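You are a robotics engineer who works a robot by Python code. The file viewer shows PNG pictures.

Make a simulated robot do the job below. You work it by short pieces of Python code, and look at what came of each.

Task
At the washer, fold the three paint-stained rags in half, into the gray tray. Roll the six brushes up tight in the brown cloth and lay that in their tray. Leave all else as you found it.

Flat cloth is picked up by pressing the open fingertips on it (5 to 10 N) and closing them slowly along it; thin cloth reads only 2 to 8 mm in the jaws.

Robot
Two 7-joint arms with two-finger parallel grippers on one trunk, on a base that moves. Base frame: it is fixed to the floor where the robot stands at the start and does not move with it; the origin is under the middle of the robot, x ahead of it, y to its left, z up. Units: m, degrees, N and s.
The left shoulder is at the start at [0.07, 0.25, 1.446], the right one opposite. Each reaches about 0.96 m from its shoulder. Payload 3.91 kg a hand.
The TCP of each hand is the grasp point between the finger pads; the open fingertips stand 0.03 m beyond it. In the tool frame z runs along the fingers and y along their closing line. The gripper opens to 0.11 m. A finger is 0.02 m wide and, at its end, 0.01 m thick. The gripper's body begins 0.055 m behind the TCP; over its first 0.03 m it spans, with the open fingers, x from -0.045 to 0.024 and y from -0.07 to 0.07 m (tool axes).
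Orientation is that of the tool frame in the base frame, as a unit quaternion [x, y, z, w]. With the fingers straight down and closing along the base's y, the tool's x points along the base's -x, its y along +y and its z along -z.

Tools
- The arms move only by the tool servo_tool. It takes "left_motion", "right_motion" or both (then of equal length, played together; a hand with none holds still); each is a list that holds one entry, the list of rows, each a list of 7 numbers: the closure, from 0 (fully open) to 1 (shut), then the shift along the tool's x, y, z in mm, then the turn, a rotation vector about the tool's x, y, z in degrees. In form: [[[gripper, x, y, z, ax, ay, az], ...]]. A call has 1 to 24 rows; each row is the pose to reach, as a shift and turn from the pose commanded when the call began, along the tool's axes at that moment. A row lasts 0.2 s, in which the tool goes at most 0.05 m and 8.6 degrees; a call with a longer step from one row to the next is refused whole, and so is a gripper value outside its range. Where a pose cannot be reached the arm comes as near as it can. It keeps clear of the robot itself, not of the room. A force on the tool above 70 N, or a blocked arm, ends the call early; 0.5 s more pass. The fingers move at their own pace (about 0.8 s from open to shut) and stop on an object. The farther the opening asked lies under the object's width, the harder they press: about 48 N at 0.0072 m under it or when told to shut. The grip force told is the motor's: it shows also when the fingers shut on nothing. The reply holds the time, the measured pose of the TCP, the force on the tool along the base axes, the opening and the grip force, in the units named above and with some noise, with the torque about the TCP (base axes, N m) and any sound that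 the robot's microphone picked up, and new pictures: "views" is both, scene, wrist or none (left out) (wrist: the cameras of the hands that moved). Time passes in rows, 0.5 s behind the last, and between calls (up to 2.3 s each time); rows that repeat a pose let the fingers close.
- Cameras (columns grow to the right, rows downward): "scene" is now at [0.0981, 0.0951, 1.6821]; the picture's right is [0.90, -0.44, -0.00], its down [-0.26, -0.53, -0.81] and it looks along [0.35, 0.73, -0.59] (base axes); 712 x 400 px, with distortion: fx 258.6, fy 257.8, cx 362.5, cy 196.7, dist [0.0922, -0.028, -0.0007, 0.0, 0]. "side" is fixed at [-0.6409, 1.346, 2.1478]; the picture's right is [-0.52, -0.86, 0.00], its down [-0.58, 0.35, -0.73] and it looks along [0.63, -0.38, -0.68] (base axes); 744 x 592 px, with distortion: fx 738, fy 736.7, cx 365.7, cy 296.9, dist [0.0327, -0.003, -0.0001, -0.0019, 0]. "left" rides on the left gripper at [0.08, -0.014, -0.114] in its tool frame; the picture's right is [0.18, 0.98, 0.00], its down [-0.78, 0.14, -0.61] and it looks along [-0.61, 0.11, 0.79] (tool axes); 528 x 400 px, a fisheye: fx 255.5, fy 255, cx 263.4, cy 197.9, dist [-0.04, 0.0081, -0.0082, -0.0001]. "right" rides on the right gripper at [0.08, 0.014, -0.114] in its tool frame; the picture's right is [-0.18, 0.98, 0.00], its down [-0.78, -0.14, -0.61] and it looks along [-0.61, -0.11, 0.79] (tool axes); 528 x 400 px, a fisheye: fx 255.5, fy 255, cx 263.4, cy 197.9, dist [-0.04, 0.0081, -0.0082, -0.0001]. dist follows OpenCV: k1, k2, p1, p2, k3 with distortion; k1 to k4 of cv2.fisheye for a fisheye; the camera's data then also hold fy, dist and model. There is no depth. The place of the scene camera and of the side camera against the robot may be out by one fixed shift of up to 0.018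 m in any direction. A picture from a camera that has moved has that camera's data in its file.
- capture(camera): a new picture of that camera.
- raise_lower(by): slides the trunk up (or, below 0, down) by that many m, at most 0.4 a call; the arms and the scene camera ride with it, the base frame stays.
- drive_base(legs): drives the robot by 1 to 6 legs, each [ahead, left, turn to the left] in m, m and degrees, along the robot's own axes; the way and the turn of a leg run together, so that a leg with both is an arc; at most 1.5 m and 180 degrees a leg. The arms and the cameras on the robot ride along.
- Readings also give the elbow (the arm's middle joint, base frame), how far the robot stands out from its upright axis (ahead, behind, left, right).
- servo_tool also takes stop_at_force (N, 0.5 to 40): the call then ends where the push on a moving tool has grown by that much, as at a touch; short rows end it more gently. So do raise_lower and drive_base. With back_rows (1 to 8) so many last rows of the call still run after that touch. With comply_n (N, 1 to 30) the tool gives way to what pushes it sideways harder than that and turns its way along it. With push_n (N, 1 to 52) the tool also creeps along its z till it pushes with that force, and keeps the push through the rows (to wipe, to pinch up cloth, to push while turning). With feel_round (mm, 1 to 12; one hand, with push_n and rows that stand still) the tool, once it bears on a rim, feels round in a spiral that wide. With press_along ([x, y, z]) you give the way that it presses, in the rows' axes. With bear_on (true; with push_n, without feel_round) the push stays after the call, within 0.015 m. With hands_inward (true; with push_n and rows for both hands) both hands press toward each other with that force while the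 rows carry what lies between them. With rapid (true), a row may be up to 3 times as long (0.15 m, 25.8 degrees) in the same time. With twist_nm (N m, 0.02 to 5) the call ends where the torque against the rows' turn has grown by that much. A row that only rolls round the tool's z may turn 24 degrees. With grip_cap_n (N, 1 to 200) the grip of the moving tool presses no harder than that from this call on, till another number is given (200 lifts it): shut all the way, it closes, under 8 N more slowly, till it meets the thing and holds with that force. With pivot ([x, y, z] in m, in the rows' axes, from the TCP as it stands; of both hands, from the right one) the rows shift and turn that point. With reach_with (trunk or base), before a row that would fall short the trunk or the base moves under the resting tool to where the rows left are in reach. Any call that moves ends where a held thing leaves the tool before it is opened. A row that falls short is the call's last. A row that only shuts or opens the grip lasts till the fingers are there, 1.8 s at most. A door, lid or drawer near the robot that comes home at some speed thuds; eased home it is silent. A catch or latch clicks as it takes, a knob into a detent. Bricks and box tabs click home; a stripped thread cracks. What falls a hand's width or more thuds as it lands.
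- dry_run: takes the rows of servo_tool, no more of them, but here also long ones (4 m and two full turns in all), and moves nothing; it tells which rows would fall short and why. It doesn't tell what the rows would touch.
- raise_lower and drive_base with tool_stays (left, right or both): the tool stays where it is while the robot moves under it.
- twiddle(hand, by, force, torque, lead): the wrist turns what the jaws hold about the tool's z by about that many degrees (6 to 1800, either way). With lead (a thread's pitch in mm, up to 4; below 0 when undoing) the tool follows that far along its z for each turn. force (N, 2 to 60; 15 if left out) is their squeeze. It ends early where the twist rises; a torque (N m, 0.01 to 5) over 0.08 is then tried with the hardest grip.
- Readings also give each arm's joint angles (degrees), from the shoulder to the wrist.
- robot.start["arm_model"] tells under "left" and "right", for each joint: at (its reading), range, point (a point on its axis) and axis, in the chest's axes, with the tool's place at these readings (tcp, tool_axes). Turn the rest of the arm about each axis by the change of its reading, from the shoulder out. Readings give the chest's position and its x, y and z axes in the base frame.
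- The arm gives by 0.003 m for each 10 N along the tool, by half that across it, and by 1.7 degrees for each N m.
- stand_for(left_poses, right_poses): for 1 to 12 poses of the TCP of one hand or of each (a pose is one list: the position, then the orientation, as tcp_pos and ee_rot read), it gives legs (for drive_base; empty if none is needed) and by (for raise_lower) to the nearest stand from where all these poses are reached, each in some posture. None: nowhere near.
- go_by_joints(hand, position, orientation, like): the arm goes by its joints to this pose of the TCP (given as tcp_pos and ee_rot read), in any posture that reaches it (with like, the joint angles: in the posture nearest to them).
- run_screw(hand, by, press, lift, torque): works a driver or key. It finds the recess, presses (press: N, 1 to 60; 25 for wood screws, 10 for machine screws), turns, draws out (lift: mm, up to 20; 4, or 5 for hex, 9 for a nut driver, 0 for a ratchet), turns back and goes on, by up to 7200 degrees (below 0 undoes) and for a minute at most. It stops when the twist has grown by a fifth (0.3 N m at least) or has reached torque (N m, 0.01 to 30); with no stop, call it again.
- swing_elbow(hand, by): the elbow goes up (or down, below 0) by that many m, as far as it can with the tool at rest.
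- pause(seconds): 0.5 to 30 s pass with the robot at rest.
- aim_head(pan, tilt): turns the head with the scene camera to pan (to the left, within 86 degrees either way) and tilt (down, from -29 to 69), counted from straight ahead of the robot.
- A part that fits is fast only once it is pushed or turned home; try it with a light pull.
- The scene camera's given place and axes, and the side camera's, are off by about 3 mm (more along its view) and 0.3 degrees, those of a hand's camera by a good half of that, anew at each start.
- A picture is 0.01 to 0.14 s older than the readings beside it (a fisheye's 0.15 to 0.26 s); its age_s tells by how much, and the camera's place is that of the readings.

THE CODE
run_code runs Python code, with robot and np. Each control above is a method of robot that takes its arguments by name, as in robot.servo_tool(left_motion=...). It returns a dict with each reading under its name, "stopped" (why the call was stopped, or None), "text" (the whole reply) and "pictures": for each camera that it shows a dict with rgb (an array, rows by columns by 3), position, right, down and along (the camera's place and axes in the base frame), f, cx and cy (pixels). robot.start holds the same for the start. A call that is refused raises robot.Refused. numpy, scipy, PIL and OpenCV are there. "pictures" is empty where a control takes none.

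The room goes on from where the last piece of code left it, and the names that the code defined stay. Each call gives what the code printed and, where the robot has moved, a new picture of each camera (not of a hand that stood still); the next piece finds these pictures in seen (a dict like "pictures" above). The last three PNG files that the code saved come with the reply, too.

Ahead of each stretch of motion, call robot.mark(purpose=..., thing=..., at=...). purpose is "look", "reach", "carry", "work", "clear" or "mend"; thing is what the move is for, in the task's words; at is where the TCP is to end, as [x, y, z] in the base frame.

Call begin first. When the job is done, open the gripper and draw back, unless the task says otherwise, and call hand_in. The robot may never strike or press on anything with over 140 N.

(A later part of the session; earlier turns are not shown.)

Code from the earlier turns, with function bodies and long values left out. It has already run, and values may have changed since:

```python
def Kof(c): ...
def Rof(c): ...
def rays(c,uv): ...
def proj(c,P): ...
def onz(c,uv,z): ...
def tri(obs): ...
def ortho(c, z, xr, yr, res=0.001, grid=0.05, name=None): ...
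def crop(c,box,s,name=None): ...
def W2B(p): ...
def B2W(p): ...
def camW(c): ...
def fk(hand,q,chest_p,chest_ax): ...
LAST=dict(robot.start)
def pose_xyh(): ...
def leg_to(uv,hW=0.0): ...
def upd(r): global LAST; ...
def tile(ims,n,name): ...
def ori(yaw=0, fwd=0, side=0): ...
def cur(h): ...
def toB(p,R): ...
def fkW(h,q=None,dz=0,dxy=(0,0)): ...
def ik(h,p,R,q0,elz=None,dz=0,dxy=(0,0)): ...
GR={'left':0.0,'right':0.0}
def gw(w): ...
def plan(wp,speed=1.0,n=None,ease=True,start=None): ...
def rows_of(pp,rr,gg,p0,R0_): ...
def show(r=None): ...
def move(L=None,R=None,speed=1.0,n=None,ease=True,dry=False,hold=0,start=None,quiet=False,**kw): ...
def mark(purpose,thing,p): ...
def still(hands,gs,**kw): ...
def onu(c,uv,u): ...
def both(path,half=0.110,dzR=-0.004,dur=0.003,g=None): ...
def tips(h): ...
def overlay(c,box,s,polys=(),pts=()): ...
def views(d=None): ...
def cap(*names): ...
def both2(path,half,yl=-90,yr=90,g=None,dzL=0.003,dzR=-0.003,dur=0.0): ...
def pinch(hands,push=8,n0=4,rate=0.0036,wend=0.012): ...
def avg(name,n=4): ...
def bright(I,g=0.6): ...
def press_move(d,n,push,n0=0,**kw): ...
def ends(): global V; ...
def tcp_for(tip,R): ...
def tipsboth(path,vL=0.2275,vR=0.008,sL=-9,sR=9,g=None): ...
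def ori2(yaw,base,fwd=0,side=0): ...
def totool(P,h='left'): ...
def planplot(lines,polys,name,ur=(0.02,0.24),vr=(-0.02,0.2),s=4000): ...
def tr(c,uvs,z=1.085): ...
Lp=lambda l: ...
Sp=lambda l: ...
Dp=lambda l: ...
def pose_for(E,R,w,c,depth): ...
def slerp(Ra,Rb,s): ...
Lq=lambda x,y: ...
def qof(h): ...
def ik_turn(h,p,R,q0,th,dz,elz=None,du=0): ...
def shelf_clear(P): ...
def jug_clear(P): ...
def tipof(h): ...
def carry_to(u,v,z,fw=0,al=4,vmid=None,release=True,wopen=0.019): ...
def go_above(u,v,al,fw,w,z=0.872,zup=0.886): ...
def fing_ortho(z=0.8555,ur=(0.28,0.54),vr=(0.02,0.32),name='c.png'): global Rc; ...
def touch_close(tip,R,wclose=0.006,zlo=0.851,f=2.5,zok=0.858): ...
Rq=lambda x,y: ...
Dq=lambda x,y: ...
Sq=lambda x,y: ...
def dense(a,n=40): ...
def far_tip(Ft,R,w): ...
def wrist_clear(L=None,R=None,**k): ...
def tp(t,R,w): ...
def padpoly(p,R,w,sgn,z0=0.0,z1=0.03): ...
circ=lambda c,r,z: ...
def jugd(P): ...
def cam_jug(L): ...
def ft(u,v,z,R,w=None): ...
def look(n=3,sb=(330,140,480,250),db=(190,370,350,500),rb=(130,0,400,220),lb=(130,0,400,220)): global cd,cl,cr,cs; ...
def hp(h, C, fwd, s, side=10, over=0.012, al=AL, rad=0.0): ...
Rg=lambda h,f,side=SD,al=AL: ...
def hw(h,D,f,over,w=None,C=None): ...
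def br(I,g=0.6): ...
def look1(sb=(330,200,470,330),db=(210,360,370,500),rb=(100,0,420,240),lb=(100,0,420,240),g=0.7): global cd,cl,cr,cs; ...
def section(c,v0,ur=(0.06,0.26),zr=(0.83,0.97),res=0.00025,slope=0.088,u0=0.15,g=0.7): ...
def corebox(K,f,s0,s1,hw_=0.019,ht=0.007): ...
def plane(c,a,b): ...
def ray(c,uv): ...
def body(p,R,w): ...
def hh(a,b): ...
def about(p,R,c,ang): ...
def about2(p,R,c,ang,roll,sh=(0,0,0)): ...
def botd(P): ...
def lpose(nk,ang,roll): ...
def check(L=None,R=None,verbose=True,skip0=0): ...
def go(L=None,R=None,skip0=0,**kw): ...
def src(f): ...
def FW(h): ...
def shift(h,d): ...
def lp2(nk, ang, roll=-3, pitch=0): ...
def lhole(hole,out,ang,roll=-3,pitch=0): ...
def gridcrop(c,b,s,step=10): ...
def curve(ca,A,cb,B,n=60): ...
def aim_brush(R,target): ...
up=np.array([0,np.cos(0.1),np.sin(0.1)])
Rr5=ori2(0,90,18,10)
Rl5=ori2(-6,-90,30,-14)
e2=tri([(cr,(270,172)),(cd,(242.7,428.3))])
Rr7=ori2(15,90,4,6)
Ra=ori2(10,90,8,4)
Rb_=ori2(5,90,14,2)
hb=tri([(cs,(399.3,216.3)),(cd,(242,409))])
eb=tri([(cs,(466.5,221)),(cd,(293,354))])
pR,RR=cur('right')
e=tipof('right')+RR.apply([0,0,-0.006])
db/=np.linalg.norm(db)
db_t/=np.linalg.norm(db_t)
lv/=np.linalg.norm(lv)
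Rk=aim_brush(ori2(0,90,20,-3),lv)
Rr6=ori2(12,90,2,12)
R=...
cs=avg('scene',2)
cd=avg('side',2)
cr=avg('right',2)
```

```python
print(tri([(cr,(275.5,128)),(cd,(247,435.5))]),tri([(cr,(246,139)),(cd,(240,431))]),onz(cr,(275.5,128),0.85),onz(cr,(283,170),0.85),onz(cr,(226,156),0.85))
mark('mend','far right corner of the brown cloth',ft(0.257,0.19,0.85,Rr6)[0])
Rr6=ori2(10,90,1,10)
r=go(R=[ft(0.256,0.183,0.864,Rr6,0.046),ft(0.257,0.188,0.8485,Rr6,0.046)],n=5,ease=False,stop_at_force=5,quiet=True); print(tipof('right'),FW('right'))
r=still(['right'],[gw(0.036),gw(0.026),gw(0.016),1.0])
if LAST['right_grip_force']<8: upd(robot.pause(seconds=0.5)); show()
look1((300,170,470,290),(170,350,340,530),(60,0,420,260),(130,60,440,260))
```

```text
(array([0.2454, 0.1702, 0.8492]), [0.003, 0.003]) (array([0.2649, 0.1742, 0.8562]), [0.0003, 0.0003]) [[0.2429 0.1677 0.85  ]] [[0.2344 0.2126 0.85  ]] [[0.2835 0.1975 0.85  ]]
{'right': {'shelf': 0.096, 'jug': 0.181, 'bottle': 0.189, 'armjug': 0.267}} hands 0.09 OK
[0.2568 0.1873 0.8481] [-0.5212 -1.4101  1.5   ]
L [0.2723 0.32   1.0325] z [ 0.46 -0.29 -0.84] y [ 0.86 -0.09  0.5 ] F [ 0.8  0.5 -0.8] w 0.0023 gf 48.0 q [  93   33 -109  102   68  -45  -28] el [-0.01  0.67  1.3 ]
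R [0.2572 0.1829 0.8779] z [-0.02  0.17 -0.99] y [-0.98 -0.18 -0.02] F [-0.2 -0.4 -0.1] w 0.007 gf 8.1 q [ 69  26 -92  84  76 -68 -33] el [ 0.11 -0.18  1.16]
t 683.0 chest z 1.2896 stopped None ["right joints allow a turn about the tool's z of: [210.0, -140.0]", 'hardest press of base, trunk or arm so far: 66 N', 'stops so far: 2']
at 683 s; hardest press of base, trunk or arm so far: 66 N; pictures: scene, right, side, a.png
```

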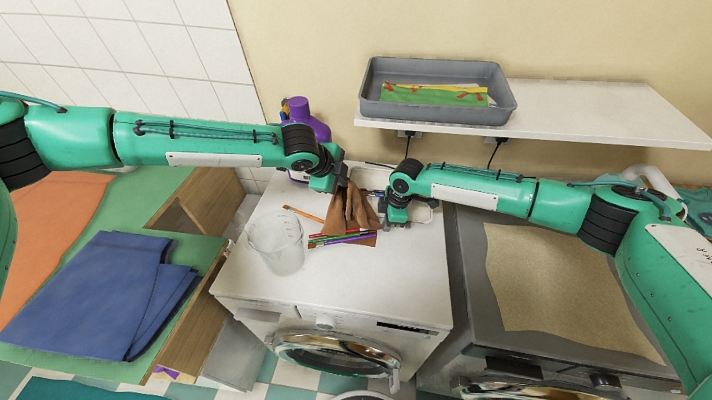

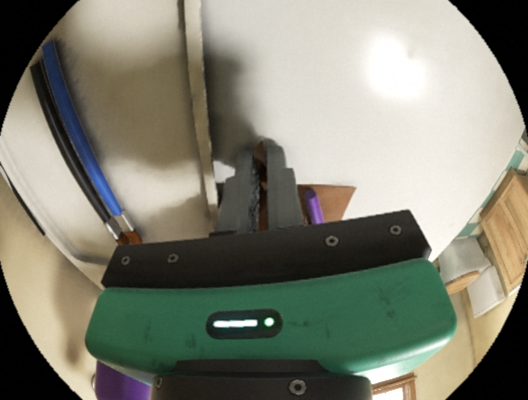

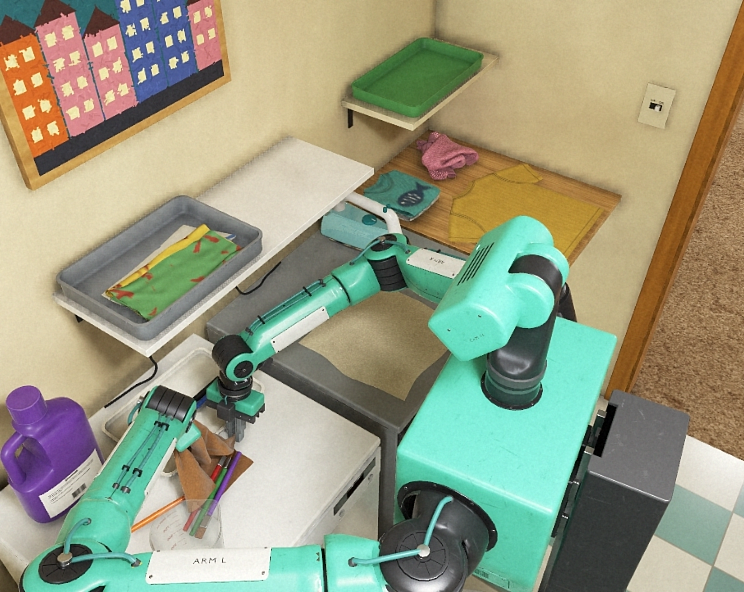

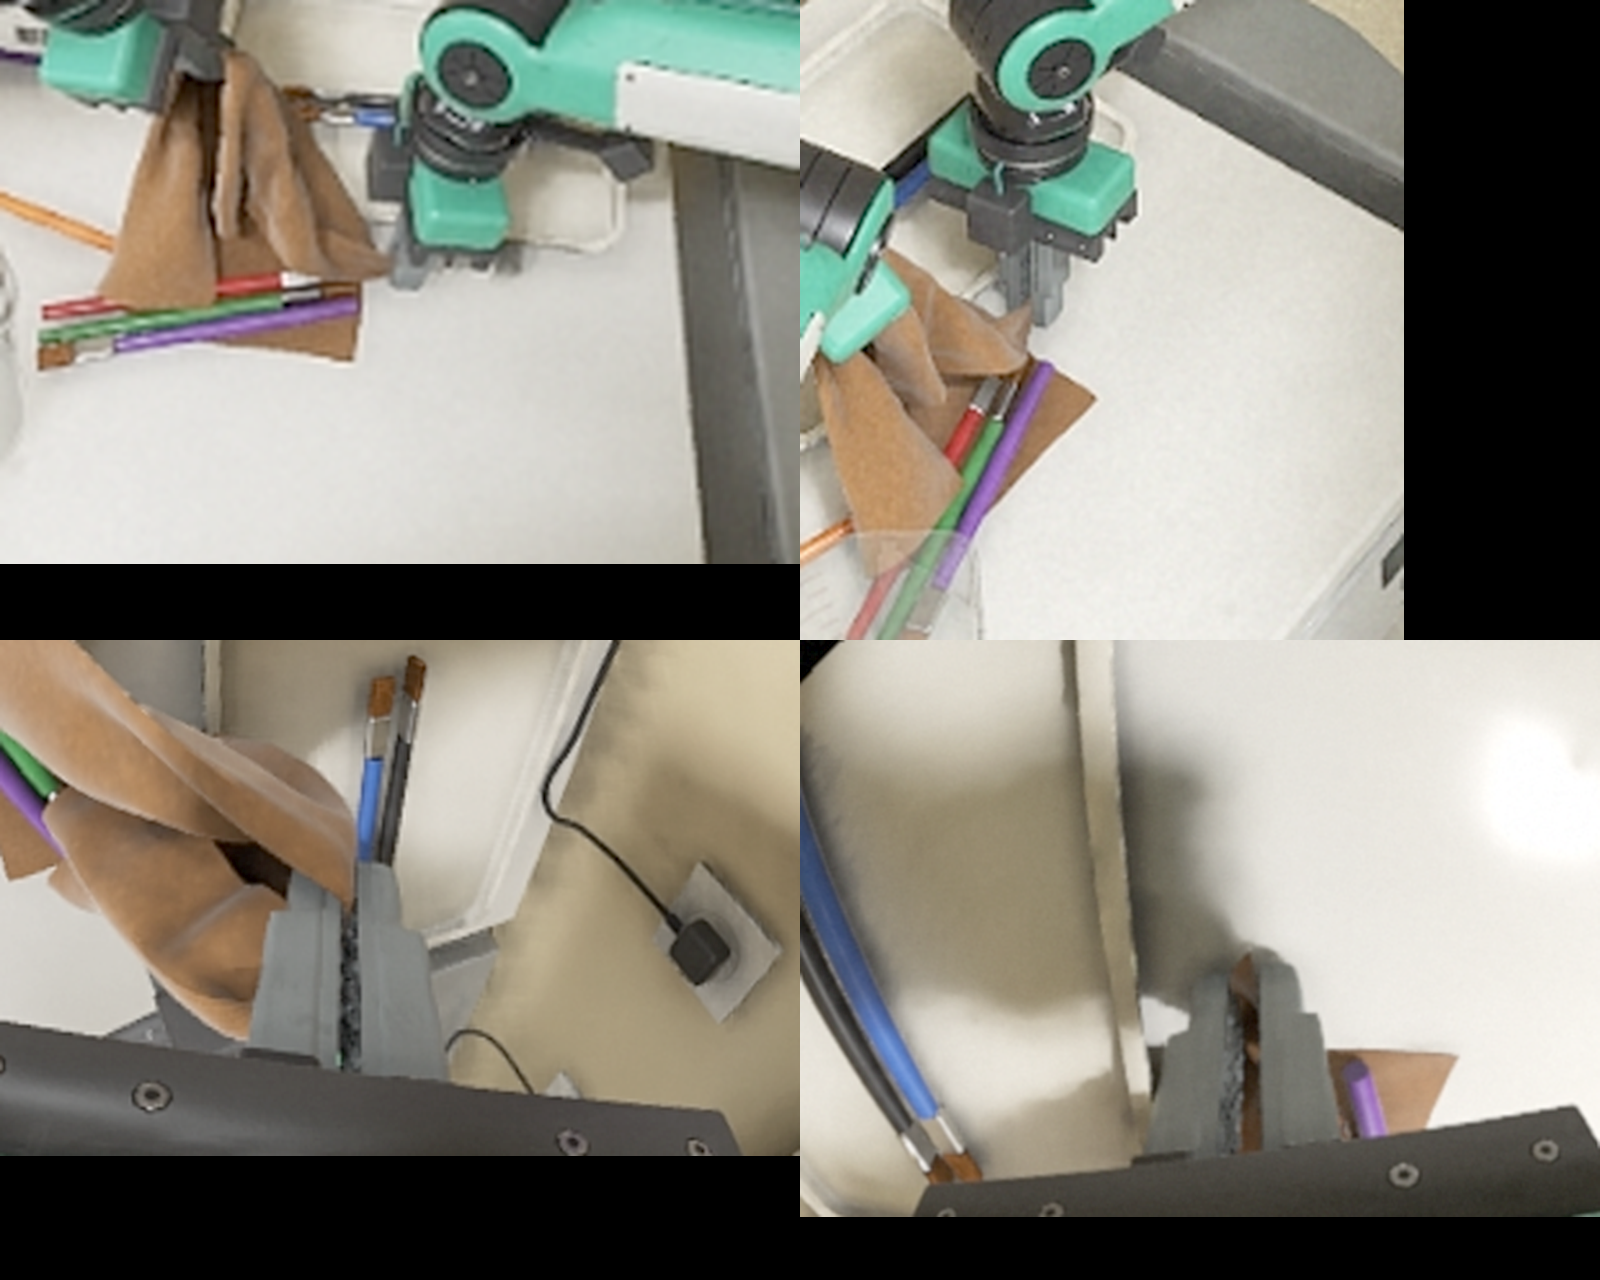

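```python
Rr8=ori2(8,90,35,25); Rl8=ori2(-6,-90,40,-25)
L=[tp((0.288,0.31,1.03),Rl5,None),tp((0.284,0.31,1.085),slerp(Rl5,Rl8,0.4),None),tp((0.25,0.285,1.15),Rl8,None),tp((0.15,0.235,1.16),Rl8,None)]
R=[ft(0.262,0.165,0.90,slerp(Rr6,Rr8,0.2)),ft(0.265,0.11,1.0,slerp(Rr6,Rr8,0.6)),ft(0.235,0.07,1.12,Rr8),ft(0.14,0.05,1.19,Rr8)]
check(L,R); r=move(L=L,R=R,dry=True)
```

```text
{'left': {'shelf': 0.078, 'jug': 0.064, 'bottle': 0.091, 'armjug': 0.204}, 'right': {'shelf': 0.082, 'jug': 0.192, 'bottle': 0.201, 'armjug': 0.291}} hands 0.102 OK
12 rows: every row is in reach
at 683 s; hardest press of base, trunk or arm so far: 66 N; pictures: scene, side
```

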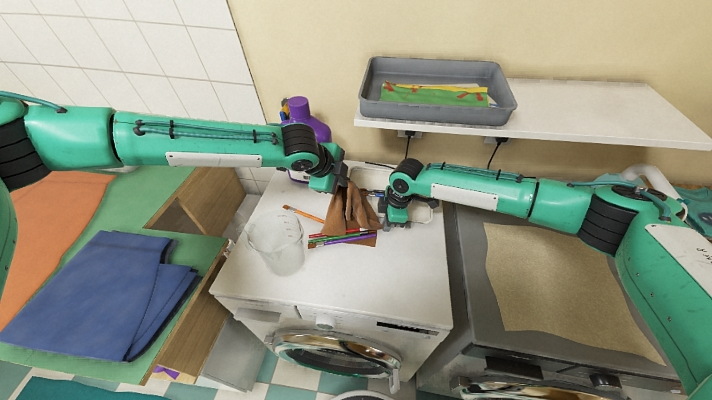

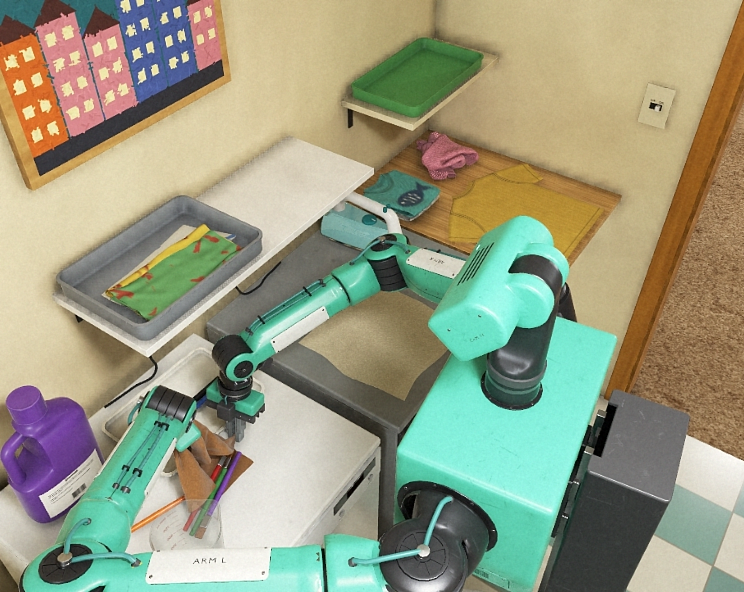

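```python
mark('mend','brown cloth, spread again',L[2][0])
r=go(L=L[:3],R=R[:3],speed=0.55)
look1((280,100,490,290),(130,300,360,540),(60,0,460,300),(100,0,500,300))
```

```text
{'left': {'shelf': 0.077, 'jug': 0.064, 'bottle': 0.091, 'armjug': 0.204}, 'right': {'shelf': 0.082, 'jug': 0.191, 'bottle': 0.201, 'armjug': 0.281}} hands 0.101 OK
L [0.2377 0.3016 1.1663] z [ 0.53 -0.47 -0.7 ] y [ 0.77 -0.09  0.64] F [ 1.   0.7 -0.7] w 0.0023 gf 47.9 q [ 100   41 -101  113   72  -42  -30] el [-0.05  0.71  1.34]
R [0.2244 0.0568 1.1315] z [ 0.45  0.48 -0.76] y [-0.82 -0.12 -0.56] F [-0.  -0.8 -0.1] w 0.0 gf 34.4 q [ 79  61 -80 125  67 -57 -28] el [ 0.   -0.38  1.25]
t 685.8 chest z 1.2898 stopped stopped in row 13 (right hand): the held thing left the tool; the commanded pose is now the measured one ["left joints allow a turn about the tool's z of: [180.0, -210.0]", "right joints allow a turn about the tool's z of: [210.0, -150.0]", 'hardest press of base, trunk or arm so far: 66 N', 'stops so far: 2', 'stopped in row 13 (right hand): the held thing left the tool; the commanded pose is now the measured one']
at 687 s; hardest press of base, trunk or arm so far: 66 N; pictures: scene, right, left, side, a.png
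```

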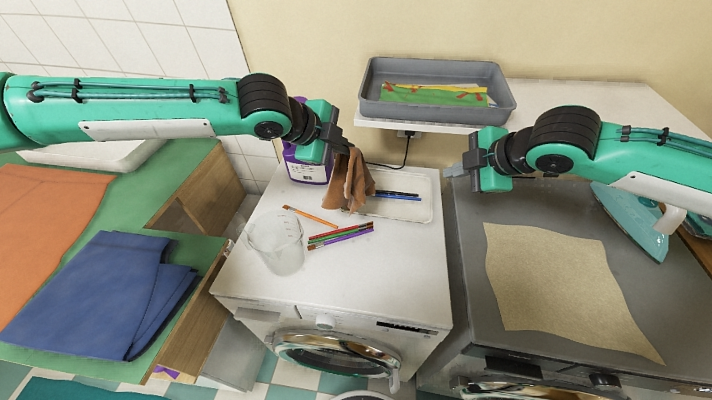

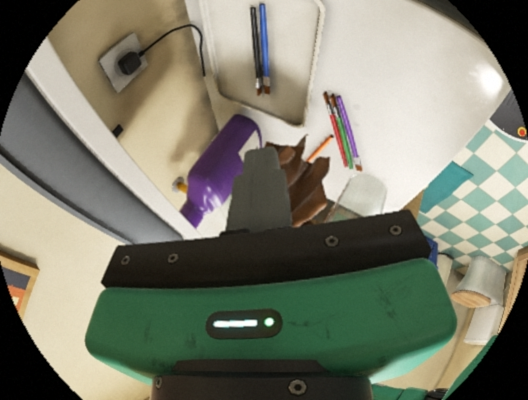

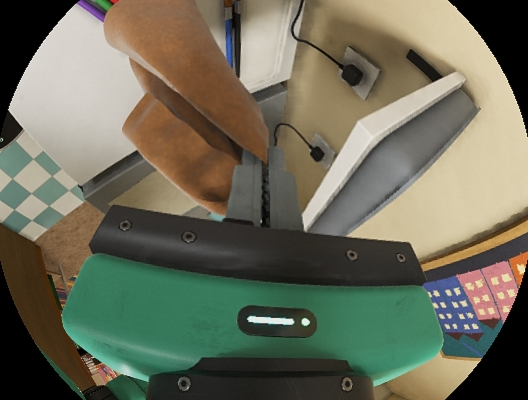

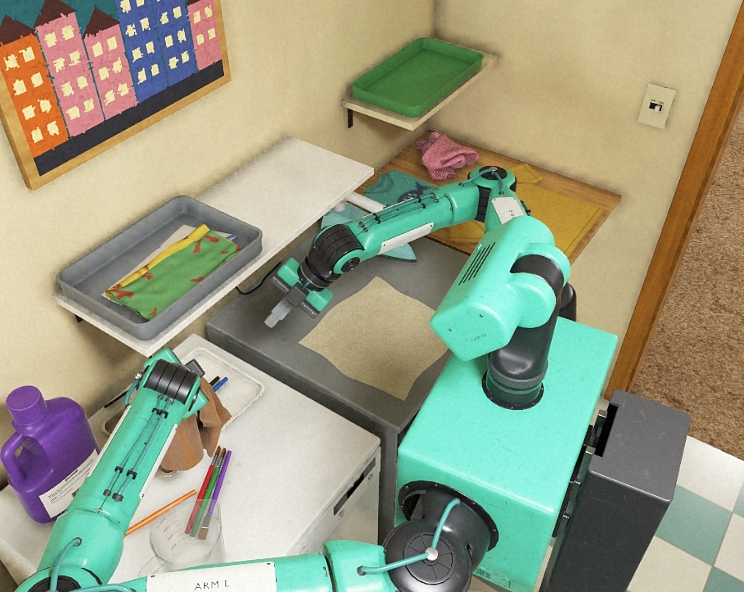

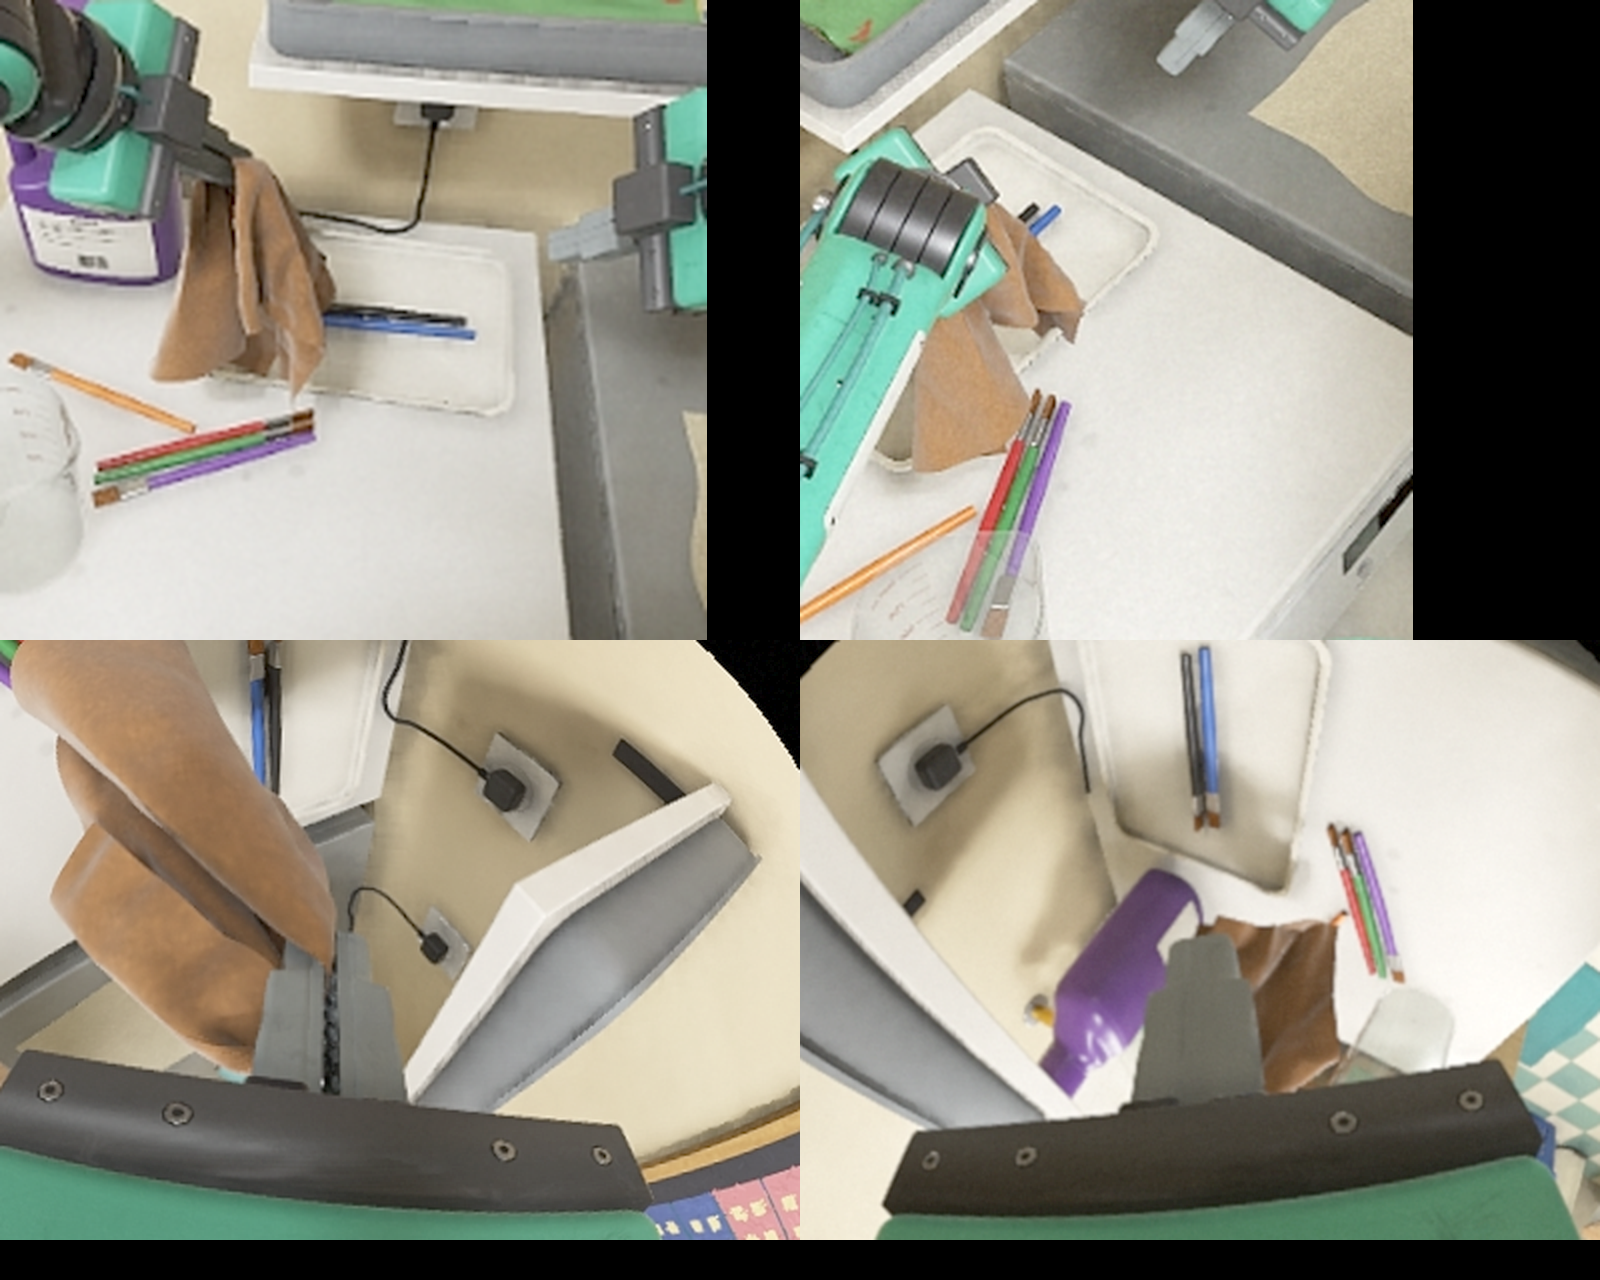

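```python
upd(robot.pause(seconds=0.5))
cs=avg('scene',3); cd=avg('side',3); cr=avg('right',2); cl=avg('left',2)
tile([gridcrop(cs,(310,135,395,230),8.5),gridcrop(cd,(150,365,250,480),7),gridcrop(cr,(255,120,355,235),7,10),gridcrop(cl,(90,0,300,230),3.5,20)],2,'a.png'); print(tipof('left'))
```

```text
[0.2545 0.2878 1.1442]
at 690 s; hardest press of base, trunk or arm so far: 66 N; pictures: scene, side, a.png
```

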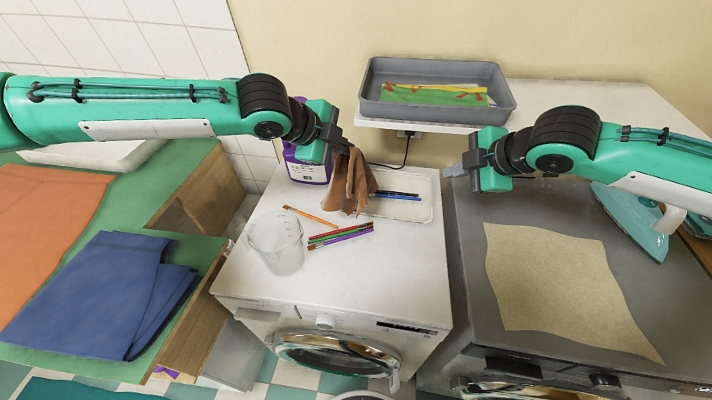

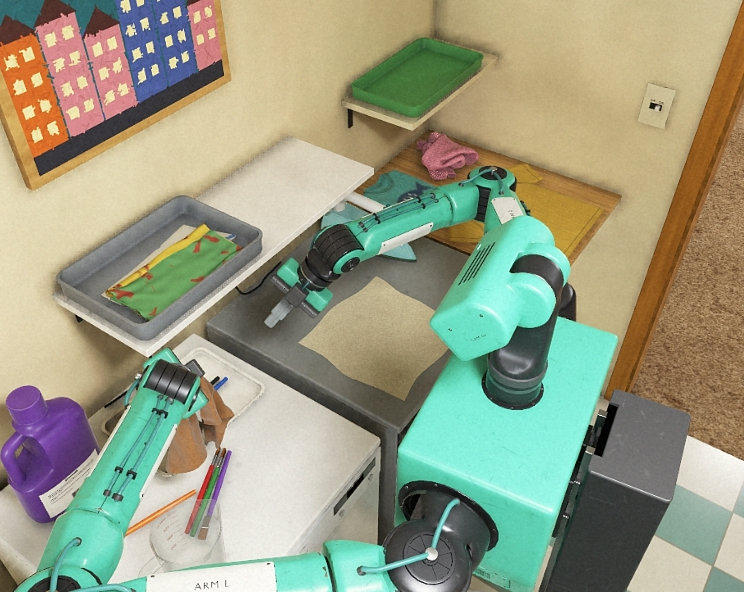

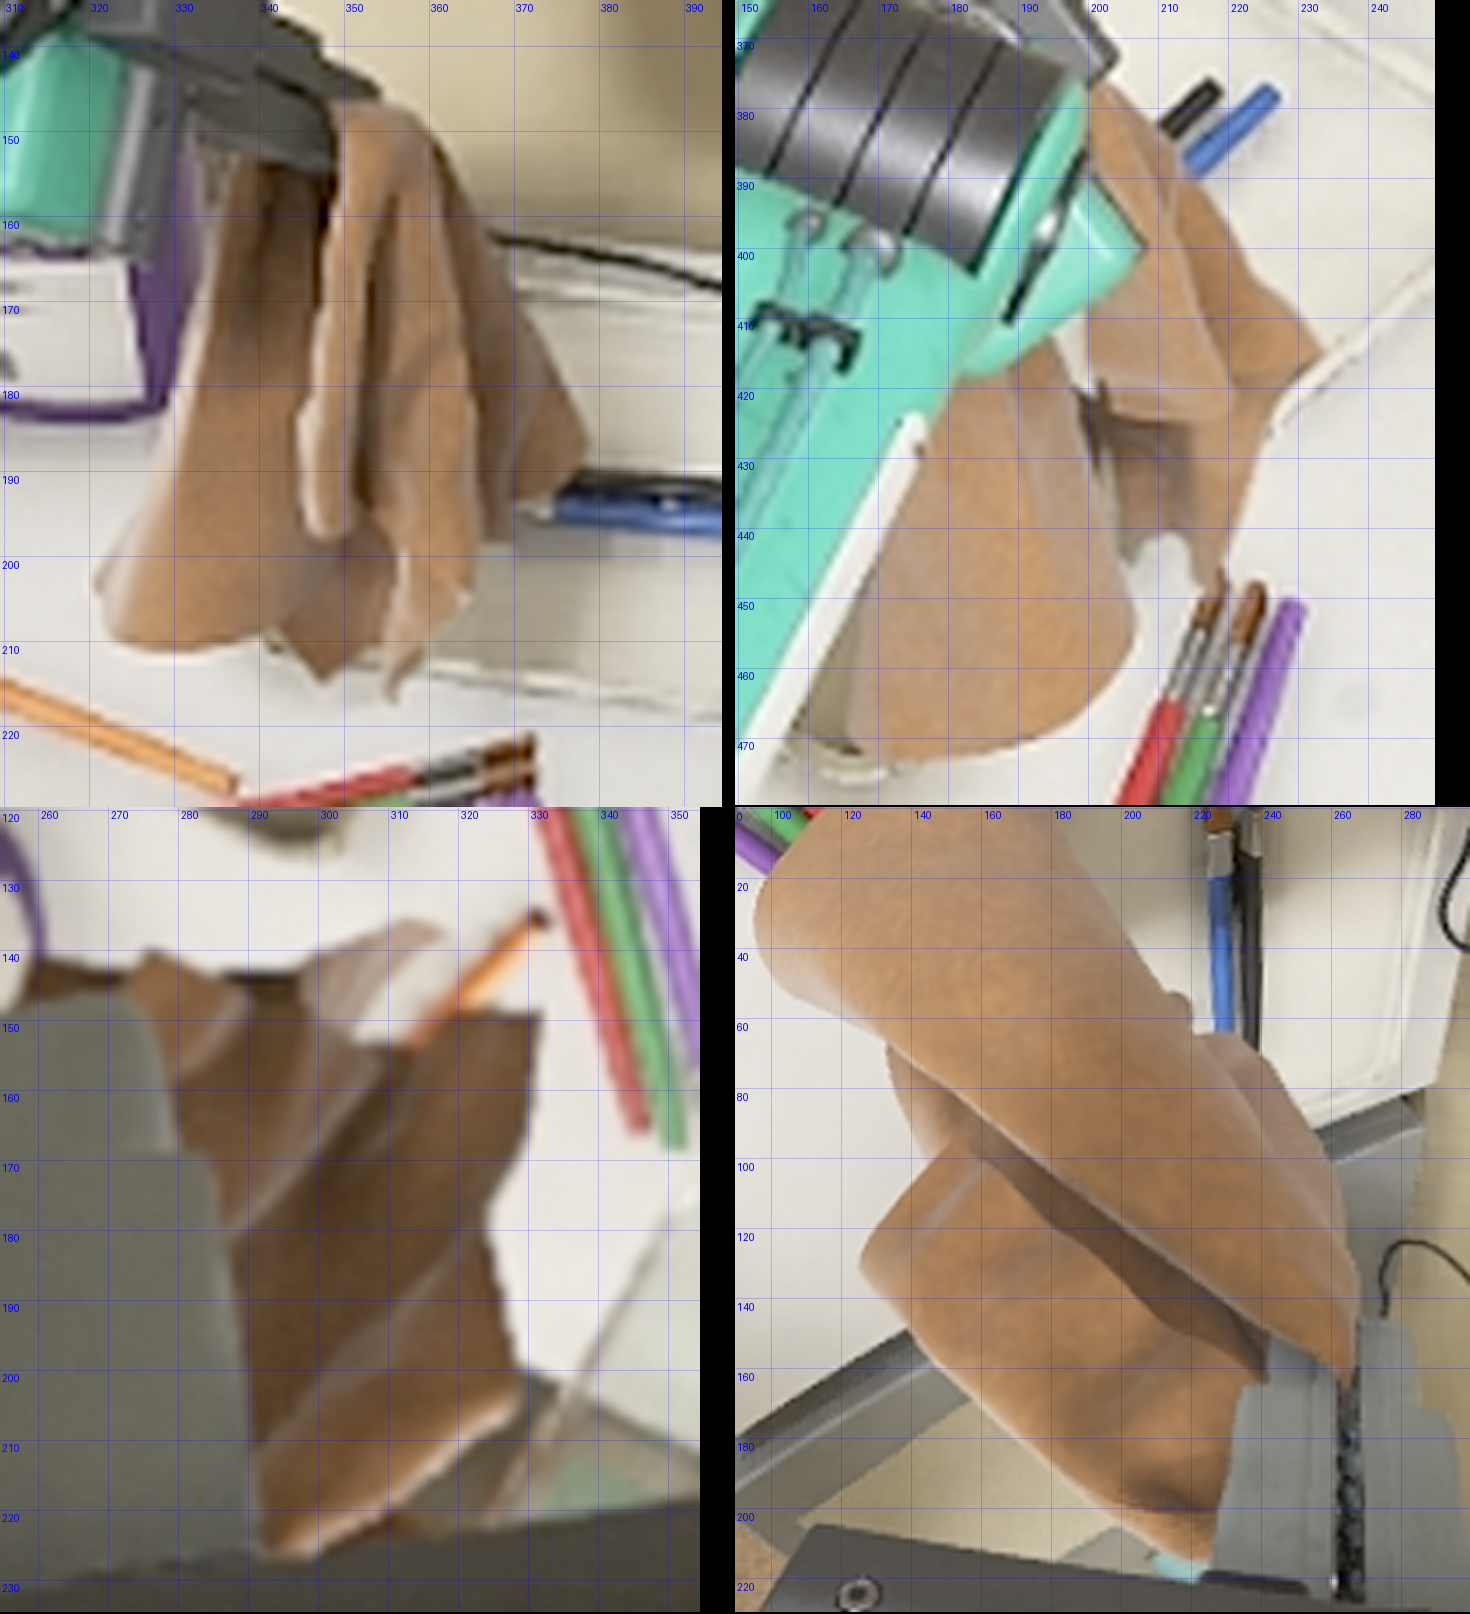

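```python
a=tri([(cs,(356,217)),(cd,(218,449)),(cr,(317.5,138))]); print(a,np.linalg.norm(a[0]-tipof('left')))
print(tri([(cs,(356,217)),(cr,(317.5,138))]),tri([(cs,(356,217)),(cd,(218,449))]))
print('near edge'); _=curve(cr,[(311,144),(305,152)],cs,[(356,217),(355,210),(356,200),(355,194)])
print('other edge'); _=curve(cr,[(311,135.5),(303,140),(297.5,145)],cs,[(356,217),(359,210),(364,206),(365,200)])
print('2nd corner',tri([(cs,(347.5,215)),(cd,(205.5,445))]),tri([(cs,(347.5,215)),(cr,(276,140))]))
print('right pt',tri([(cs,(379,187)),(cd,(233.5,415))]))
print('FL?',tri([(cs,(348,198)),(cd,(201,423))]), tri([(cs,(348,198)),(cl,(126,130))]))
print('331,149',_:=curve(cr,[(332,149)],cs,[(321,204),(323,210),(330,211),(341,209),(347,201)]))
```

```text
(array([0.2398, 0.2694, 0.9199]), [0.0073, 0.0091, 0.0097]) 0.22554399196260988
(array([0.2476, 0.2787, 0.9112]), [0.0047, 0.0047]) (array([0.2203, 0.2727, 0.9406]), [0.0003, 0.0003])
near edge
(311, 144) (array([0.2559, 0.2811, 0.9309]), [0.0, 0.0])
(305, 152) (array([0.2577, 0.2795, 0.9519]), [0.0001, 0.0001])
other edge
(311, 135.5) (array([0.2609, 0.2698, 0.9227]), [0.0, 0.0])
(303, 140) (array([0.2655, 0.2556, 0.9482]), [0.0, 0.0])
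(297.5, 145) (array([0.2681, 0.2546, 0.9613]), [0.001, 0.001])
2nd corner (array([0.2224, 0.2927, 0.96  ]), [0.011, 0.011]) (array([0.2954, 0.3122, 0.9061]), [0.0367, 0.0367])
right pt (array([0.2162, 0.226 , 1.0392]), [0.0244, 0.0244])
FL? (array([0.2266, 0.2893, 1.0232]), [0.0098, 0.0098]) (array([0.1823, 0.2835, 1.0592]), [0.0004, 0.0004])
(332, 149) (array([0.2362, 0.3134, 0.9174]), [0.0206, 0.0206])
331,149 [(array([0.2362, 0.3134, 0.9174]), [0.0206, 0.0206])]
at 690 s; hardest press of base, trunk or arm so far: 66 N; pictures: none, as the robot has not moved
```

```python
GR['right']=1.0
def side_ori(h,yaw,el):
    # fingers point inward (toward the other hand), el deg below level; closing line level; yaw about the vertical
    s=1 if h=='right' else -1
    return ori2(yaw,90*s,0,s*(90-el))
Rr9=side_ori('right',-12,14); print(Rr9.as_matrix().round(2))
R=[ft(0.24,0.12,1.02,slerp(cur('right')[1],Rr9,0.6),0.05),ft(0.24,0.195,0.945,Rr9,0.06)]
mark('mend','lowest corner of the brown cloth',ft(0.25,0.28,0.93,Rr9)[0])
r=go(R=R,speed=0.9)
cs=avg('scene',1); cr=avg('right',1); cd=avg('side',1); cs2=avg('scene',1); cr2=avg('right',1)
tile([gridcrop(cs,(310,165,410,235),7),gridcrop(cr,(180,60,360,260),3.5,20),gridcrop(cs2,(310,165,410,235),7),gridcrop(cr2,(180,60,360,260),3.5,20),gridcrop(cd,(160,385,270,480),6.5)],2,'a.png')
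```

```text
[[-0.05 -0.98  0.2 ]
 [-0.24  0.21  0.95]
 [-0.97  0.   -0.24]]
{'right': {'shelf': 0.1, 'jug': 0.176, 'bottle': 0.229, 'armjug': 0.398}} hands 0.19 OK
L [0.2386 0.3022 1.1652] z [ 0.53 -0.47 -0.7 ] y [ 0.77 -0.09  0.64] F [ 1.2  0.9 -0.8] w 0.0023 gf 48.5 q [ 100   41 -101  113   72  -42  -30] el [-0.05  0.71  1.34]
R [0.2345 0.1665 0.9514] z [ 0.2   0.95 -0.24] y [-0.98  0.21 -0.  ] F [-0.1 -0.3 -0.5] w 0.06 gf 0.1 q [ 38  44 -63  98 124 -23 -75] el [-0.03 -0.31  1.06]
t 692.7 chest z 1.2892 stopped None ["right joints allow a turn about the tool's z of: [270.0, -110.0]", 'hardest press of base, trunk or arm so far: 66 N', 'stops so far: 2']
at 693 s; hardest press of base, trunk or arm so far: 66 N; pictures: scene, right, side
```

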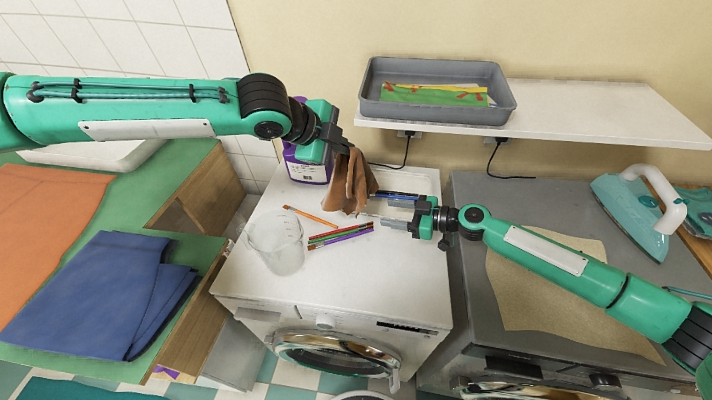

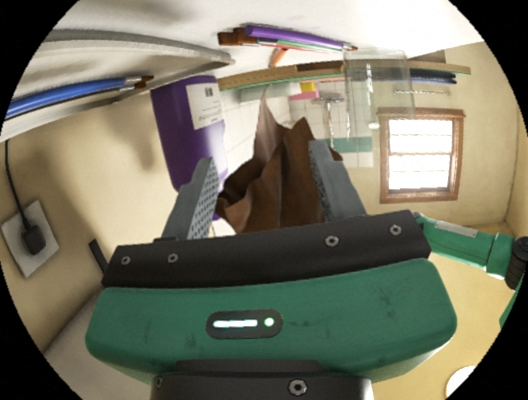

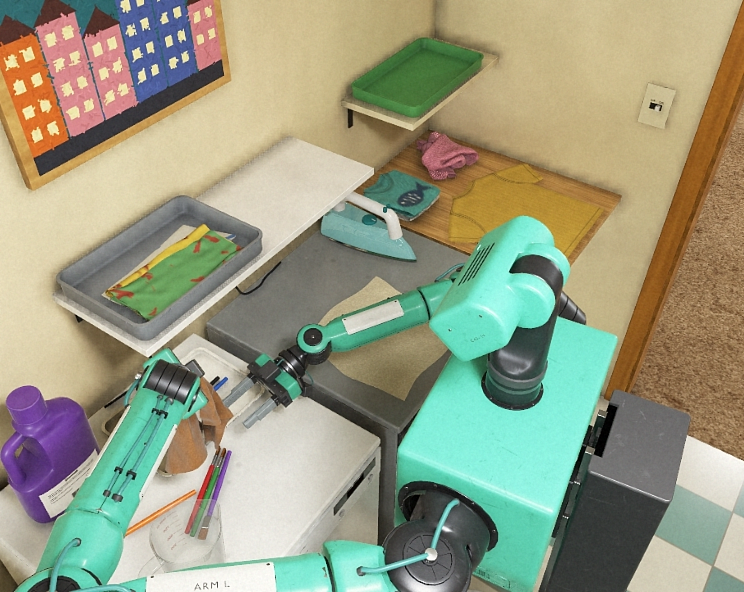

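```python
tile([gridcrop(cs2,(320,175,410,235),8),gridcrop(cr2,(200,70,350,240),3.5,10),gridcrop(cd,(170,400,260,470),7)],3,'b.png')
a=tri([(cs2,(356,217)),(cr2,(265,89))]); print(a); print(tri([(cd,(218,449)),(cr2,(265,89))]))
print(tri([(cs2,(347.5,215)),(cr2,(305,116))]))
```

```text
(array([0.2525, 0.2789, 0.8973]), [0.0001, 0.0001])
(array([0.2463, 0.2534, 0.8977]), [0.0, 0.0])
(array([0.2247, 0.2989, 0.9326]), [0.0038, 0.0038])
at 693 s; hardest press of base, trunk or arm so far: 66 N; pictures: none, as the robot has not moved
```

View b.png

```text
The path b.png is not an absolute path, it should start with `/`. Maybe you meant /b.png?
```

```python
tile([gridcrop(cs2,(320,175,410,235),7),gridcrop(cr2,(200,70,350,240),3.5,10),gridcrop(cd,(170,400,260,470),7)],3,'a.png')
```

```text
at 693 s; hardest press of base, trunk or arm so far: 66 N; pictures: a.png
```

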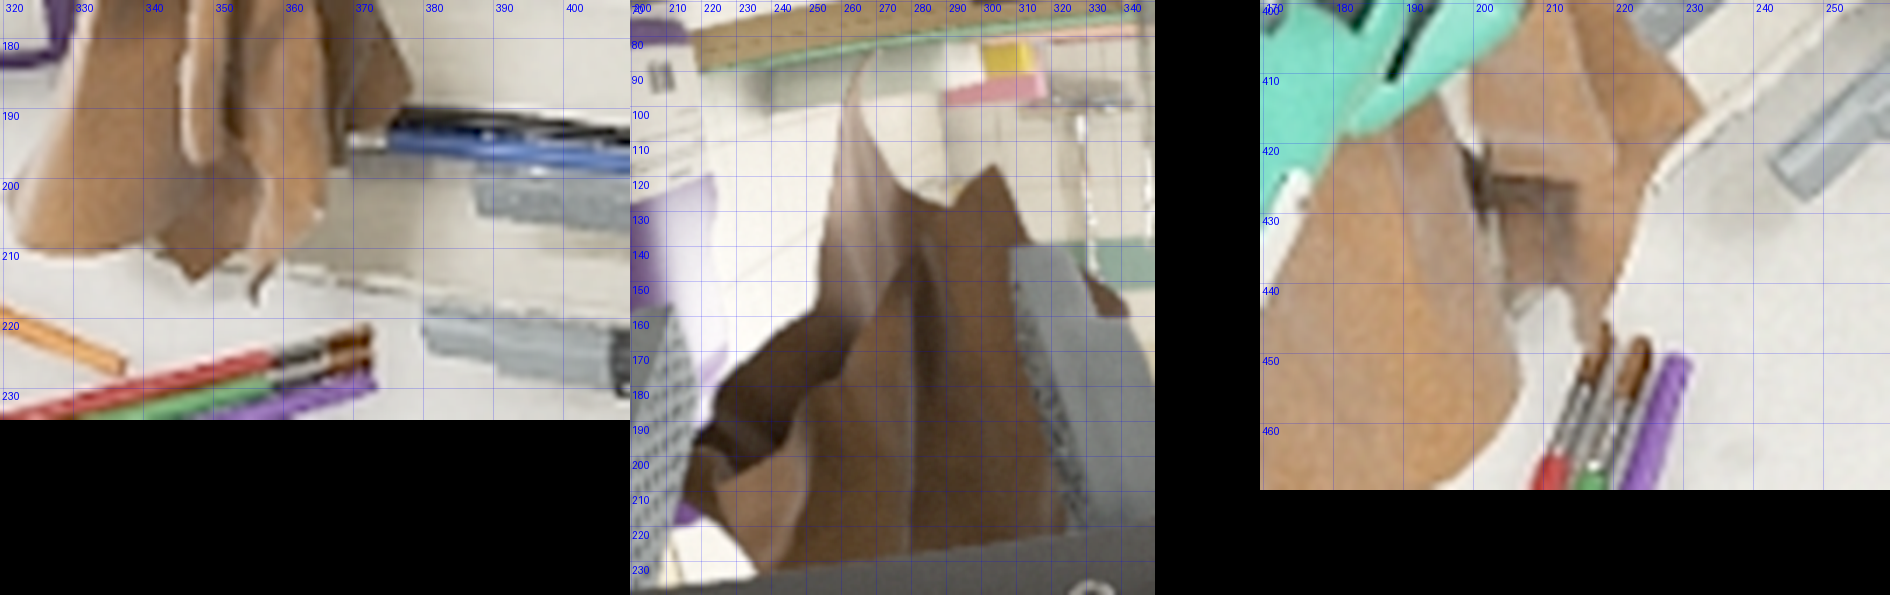

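```python
tl=tipof('left'); Rl_=cur('left')[1]
L=[tp(tl+[0,0,0.03],Rl_,None),tp(tl+[0,0,0.034],Rl_,None)]
R=[ft(0.249,0.245,0.947,Rr9,0.048),ft(0.258,0.295,0.944,Rr9,0.042)]
mark('mend','lowest corner of the brown cloth',R[-1][0])
r=go(L=L,R=R,speed=0.7,quiet=True)
r=still(['right'],[1.0])
if LAST['right_grip_force']<8: upd(robot.pause(seconds=0.5)); show()
look1((310,140,420,240),(150,350,290,480),(60,0,460,300),(170,40,360,240))
```

```text
{'left': {'shelf': 0.108, 'jug': 0.17, 'bottle': 0.163, 'armjug': 0.317}, 'right': {'shelf': 0.192, 'jug': 0.106, 'bottle': 0.143, 'armjug': 0.307}} hands 0.17 OK
L [0.2378 0.3024 1.1995] z [ 0.53 -0.47 -0.7 ] y [ 0.77 -0.09  0.64] F [ 1.   0.8 -1. ] w 0.0023 gf 48.6 q [103  41 -99 113  77 -45 -32] el [-0.05  0.71  1.36]
R [0.2514 0.2674 0.9523] z [ 0.2   0.95 -0.24] y [-0.98  0.21 -0.  ] F [ 0.2 -0.4 -0.4] w 0.0017 gf 48.0 q [ 47  32 -72  91 116 -16 -65] el [ 0.03 -0.23  1.06]
t 695.0 chest z 1.2901 stopped None ["right joints allow a turn about the tool's z of: [270.0, -110.0]", 'hardest press of base, trunk or arm so far: 66 N', 'stops so far: 2']
at 696 s; hardest press of base, trunk or arm so far: 66 N; pictures: scene, right, left, side, a.png
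```

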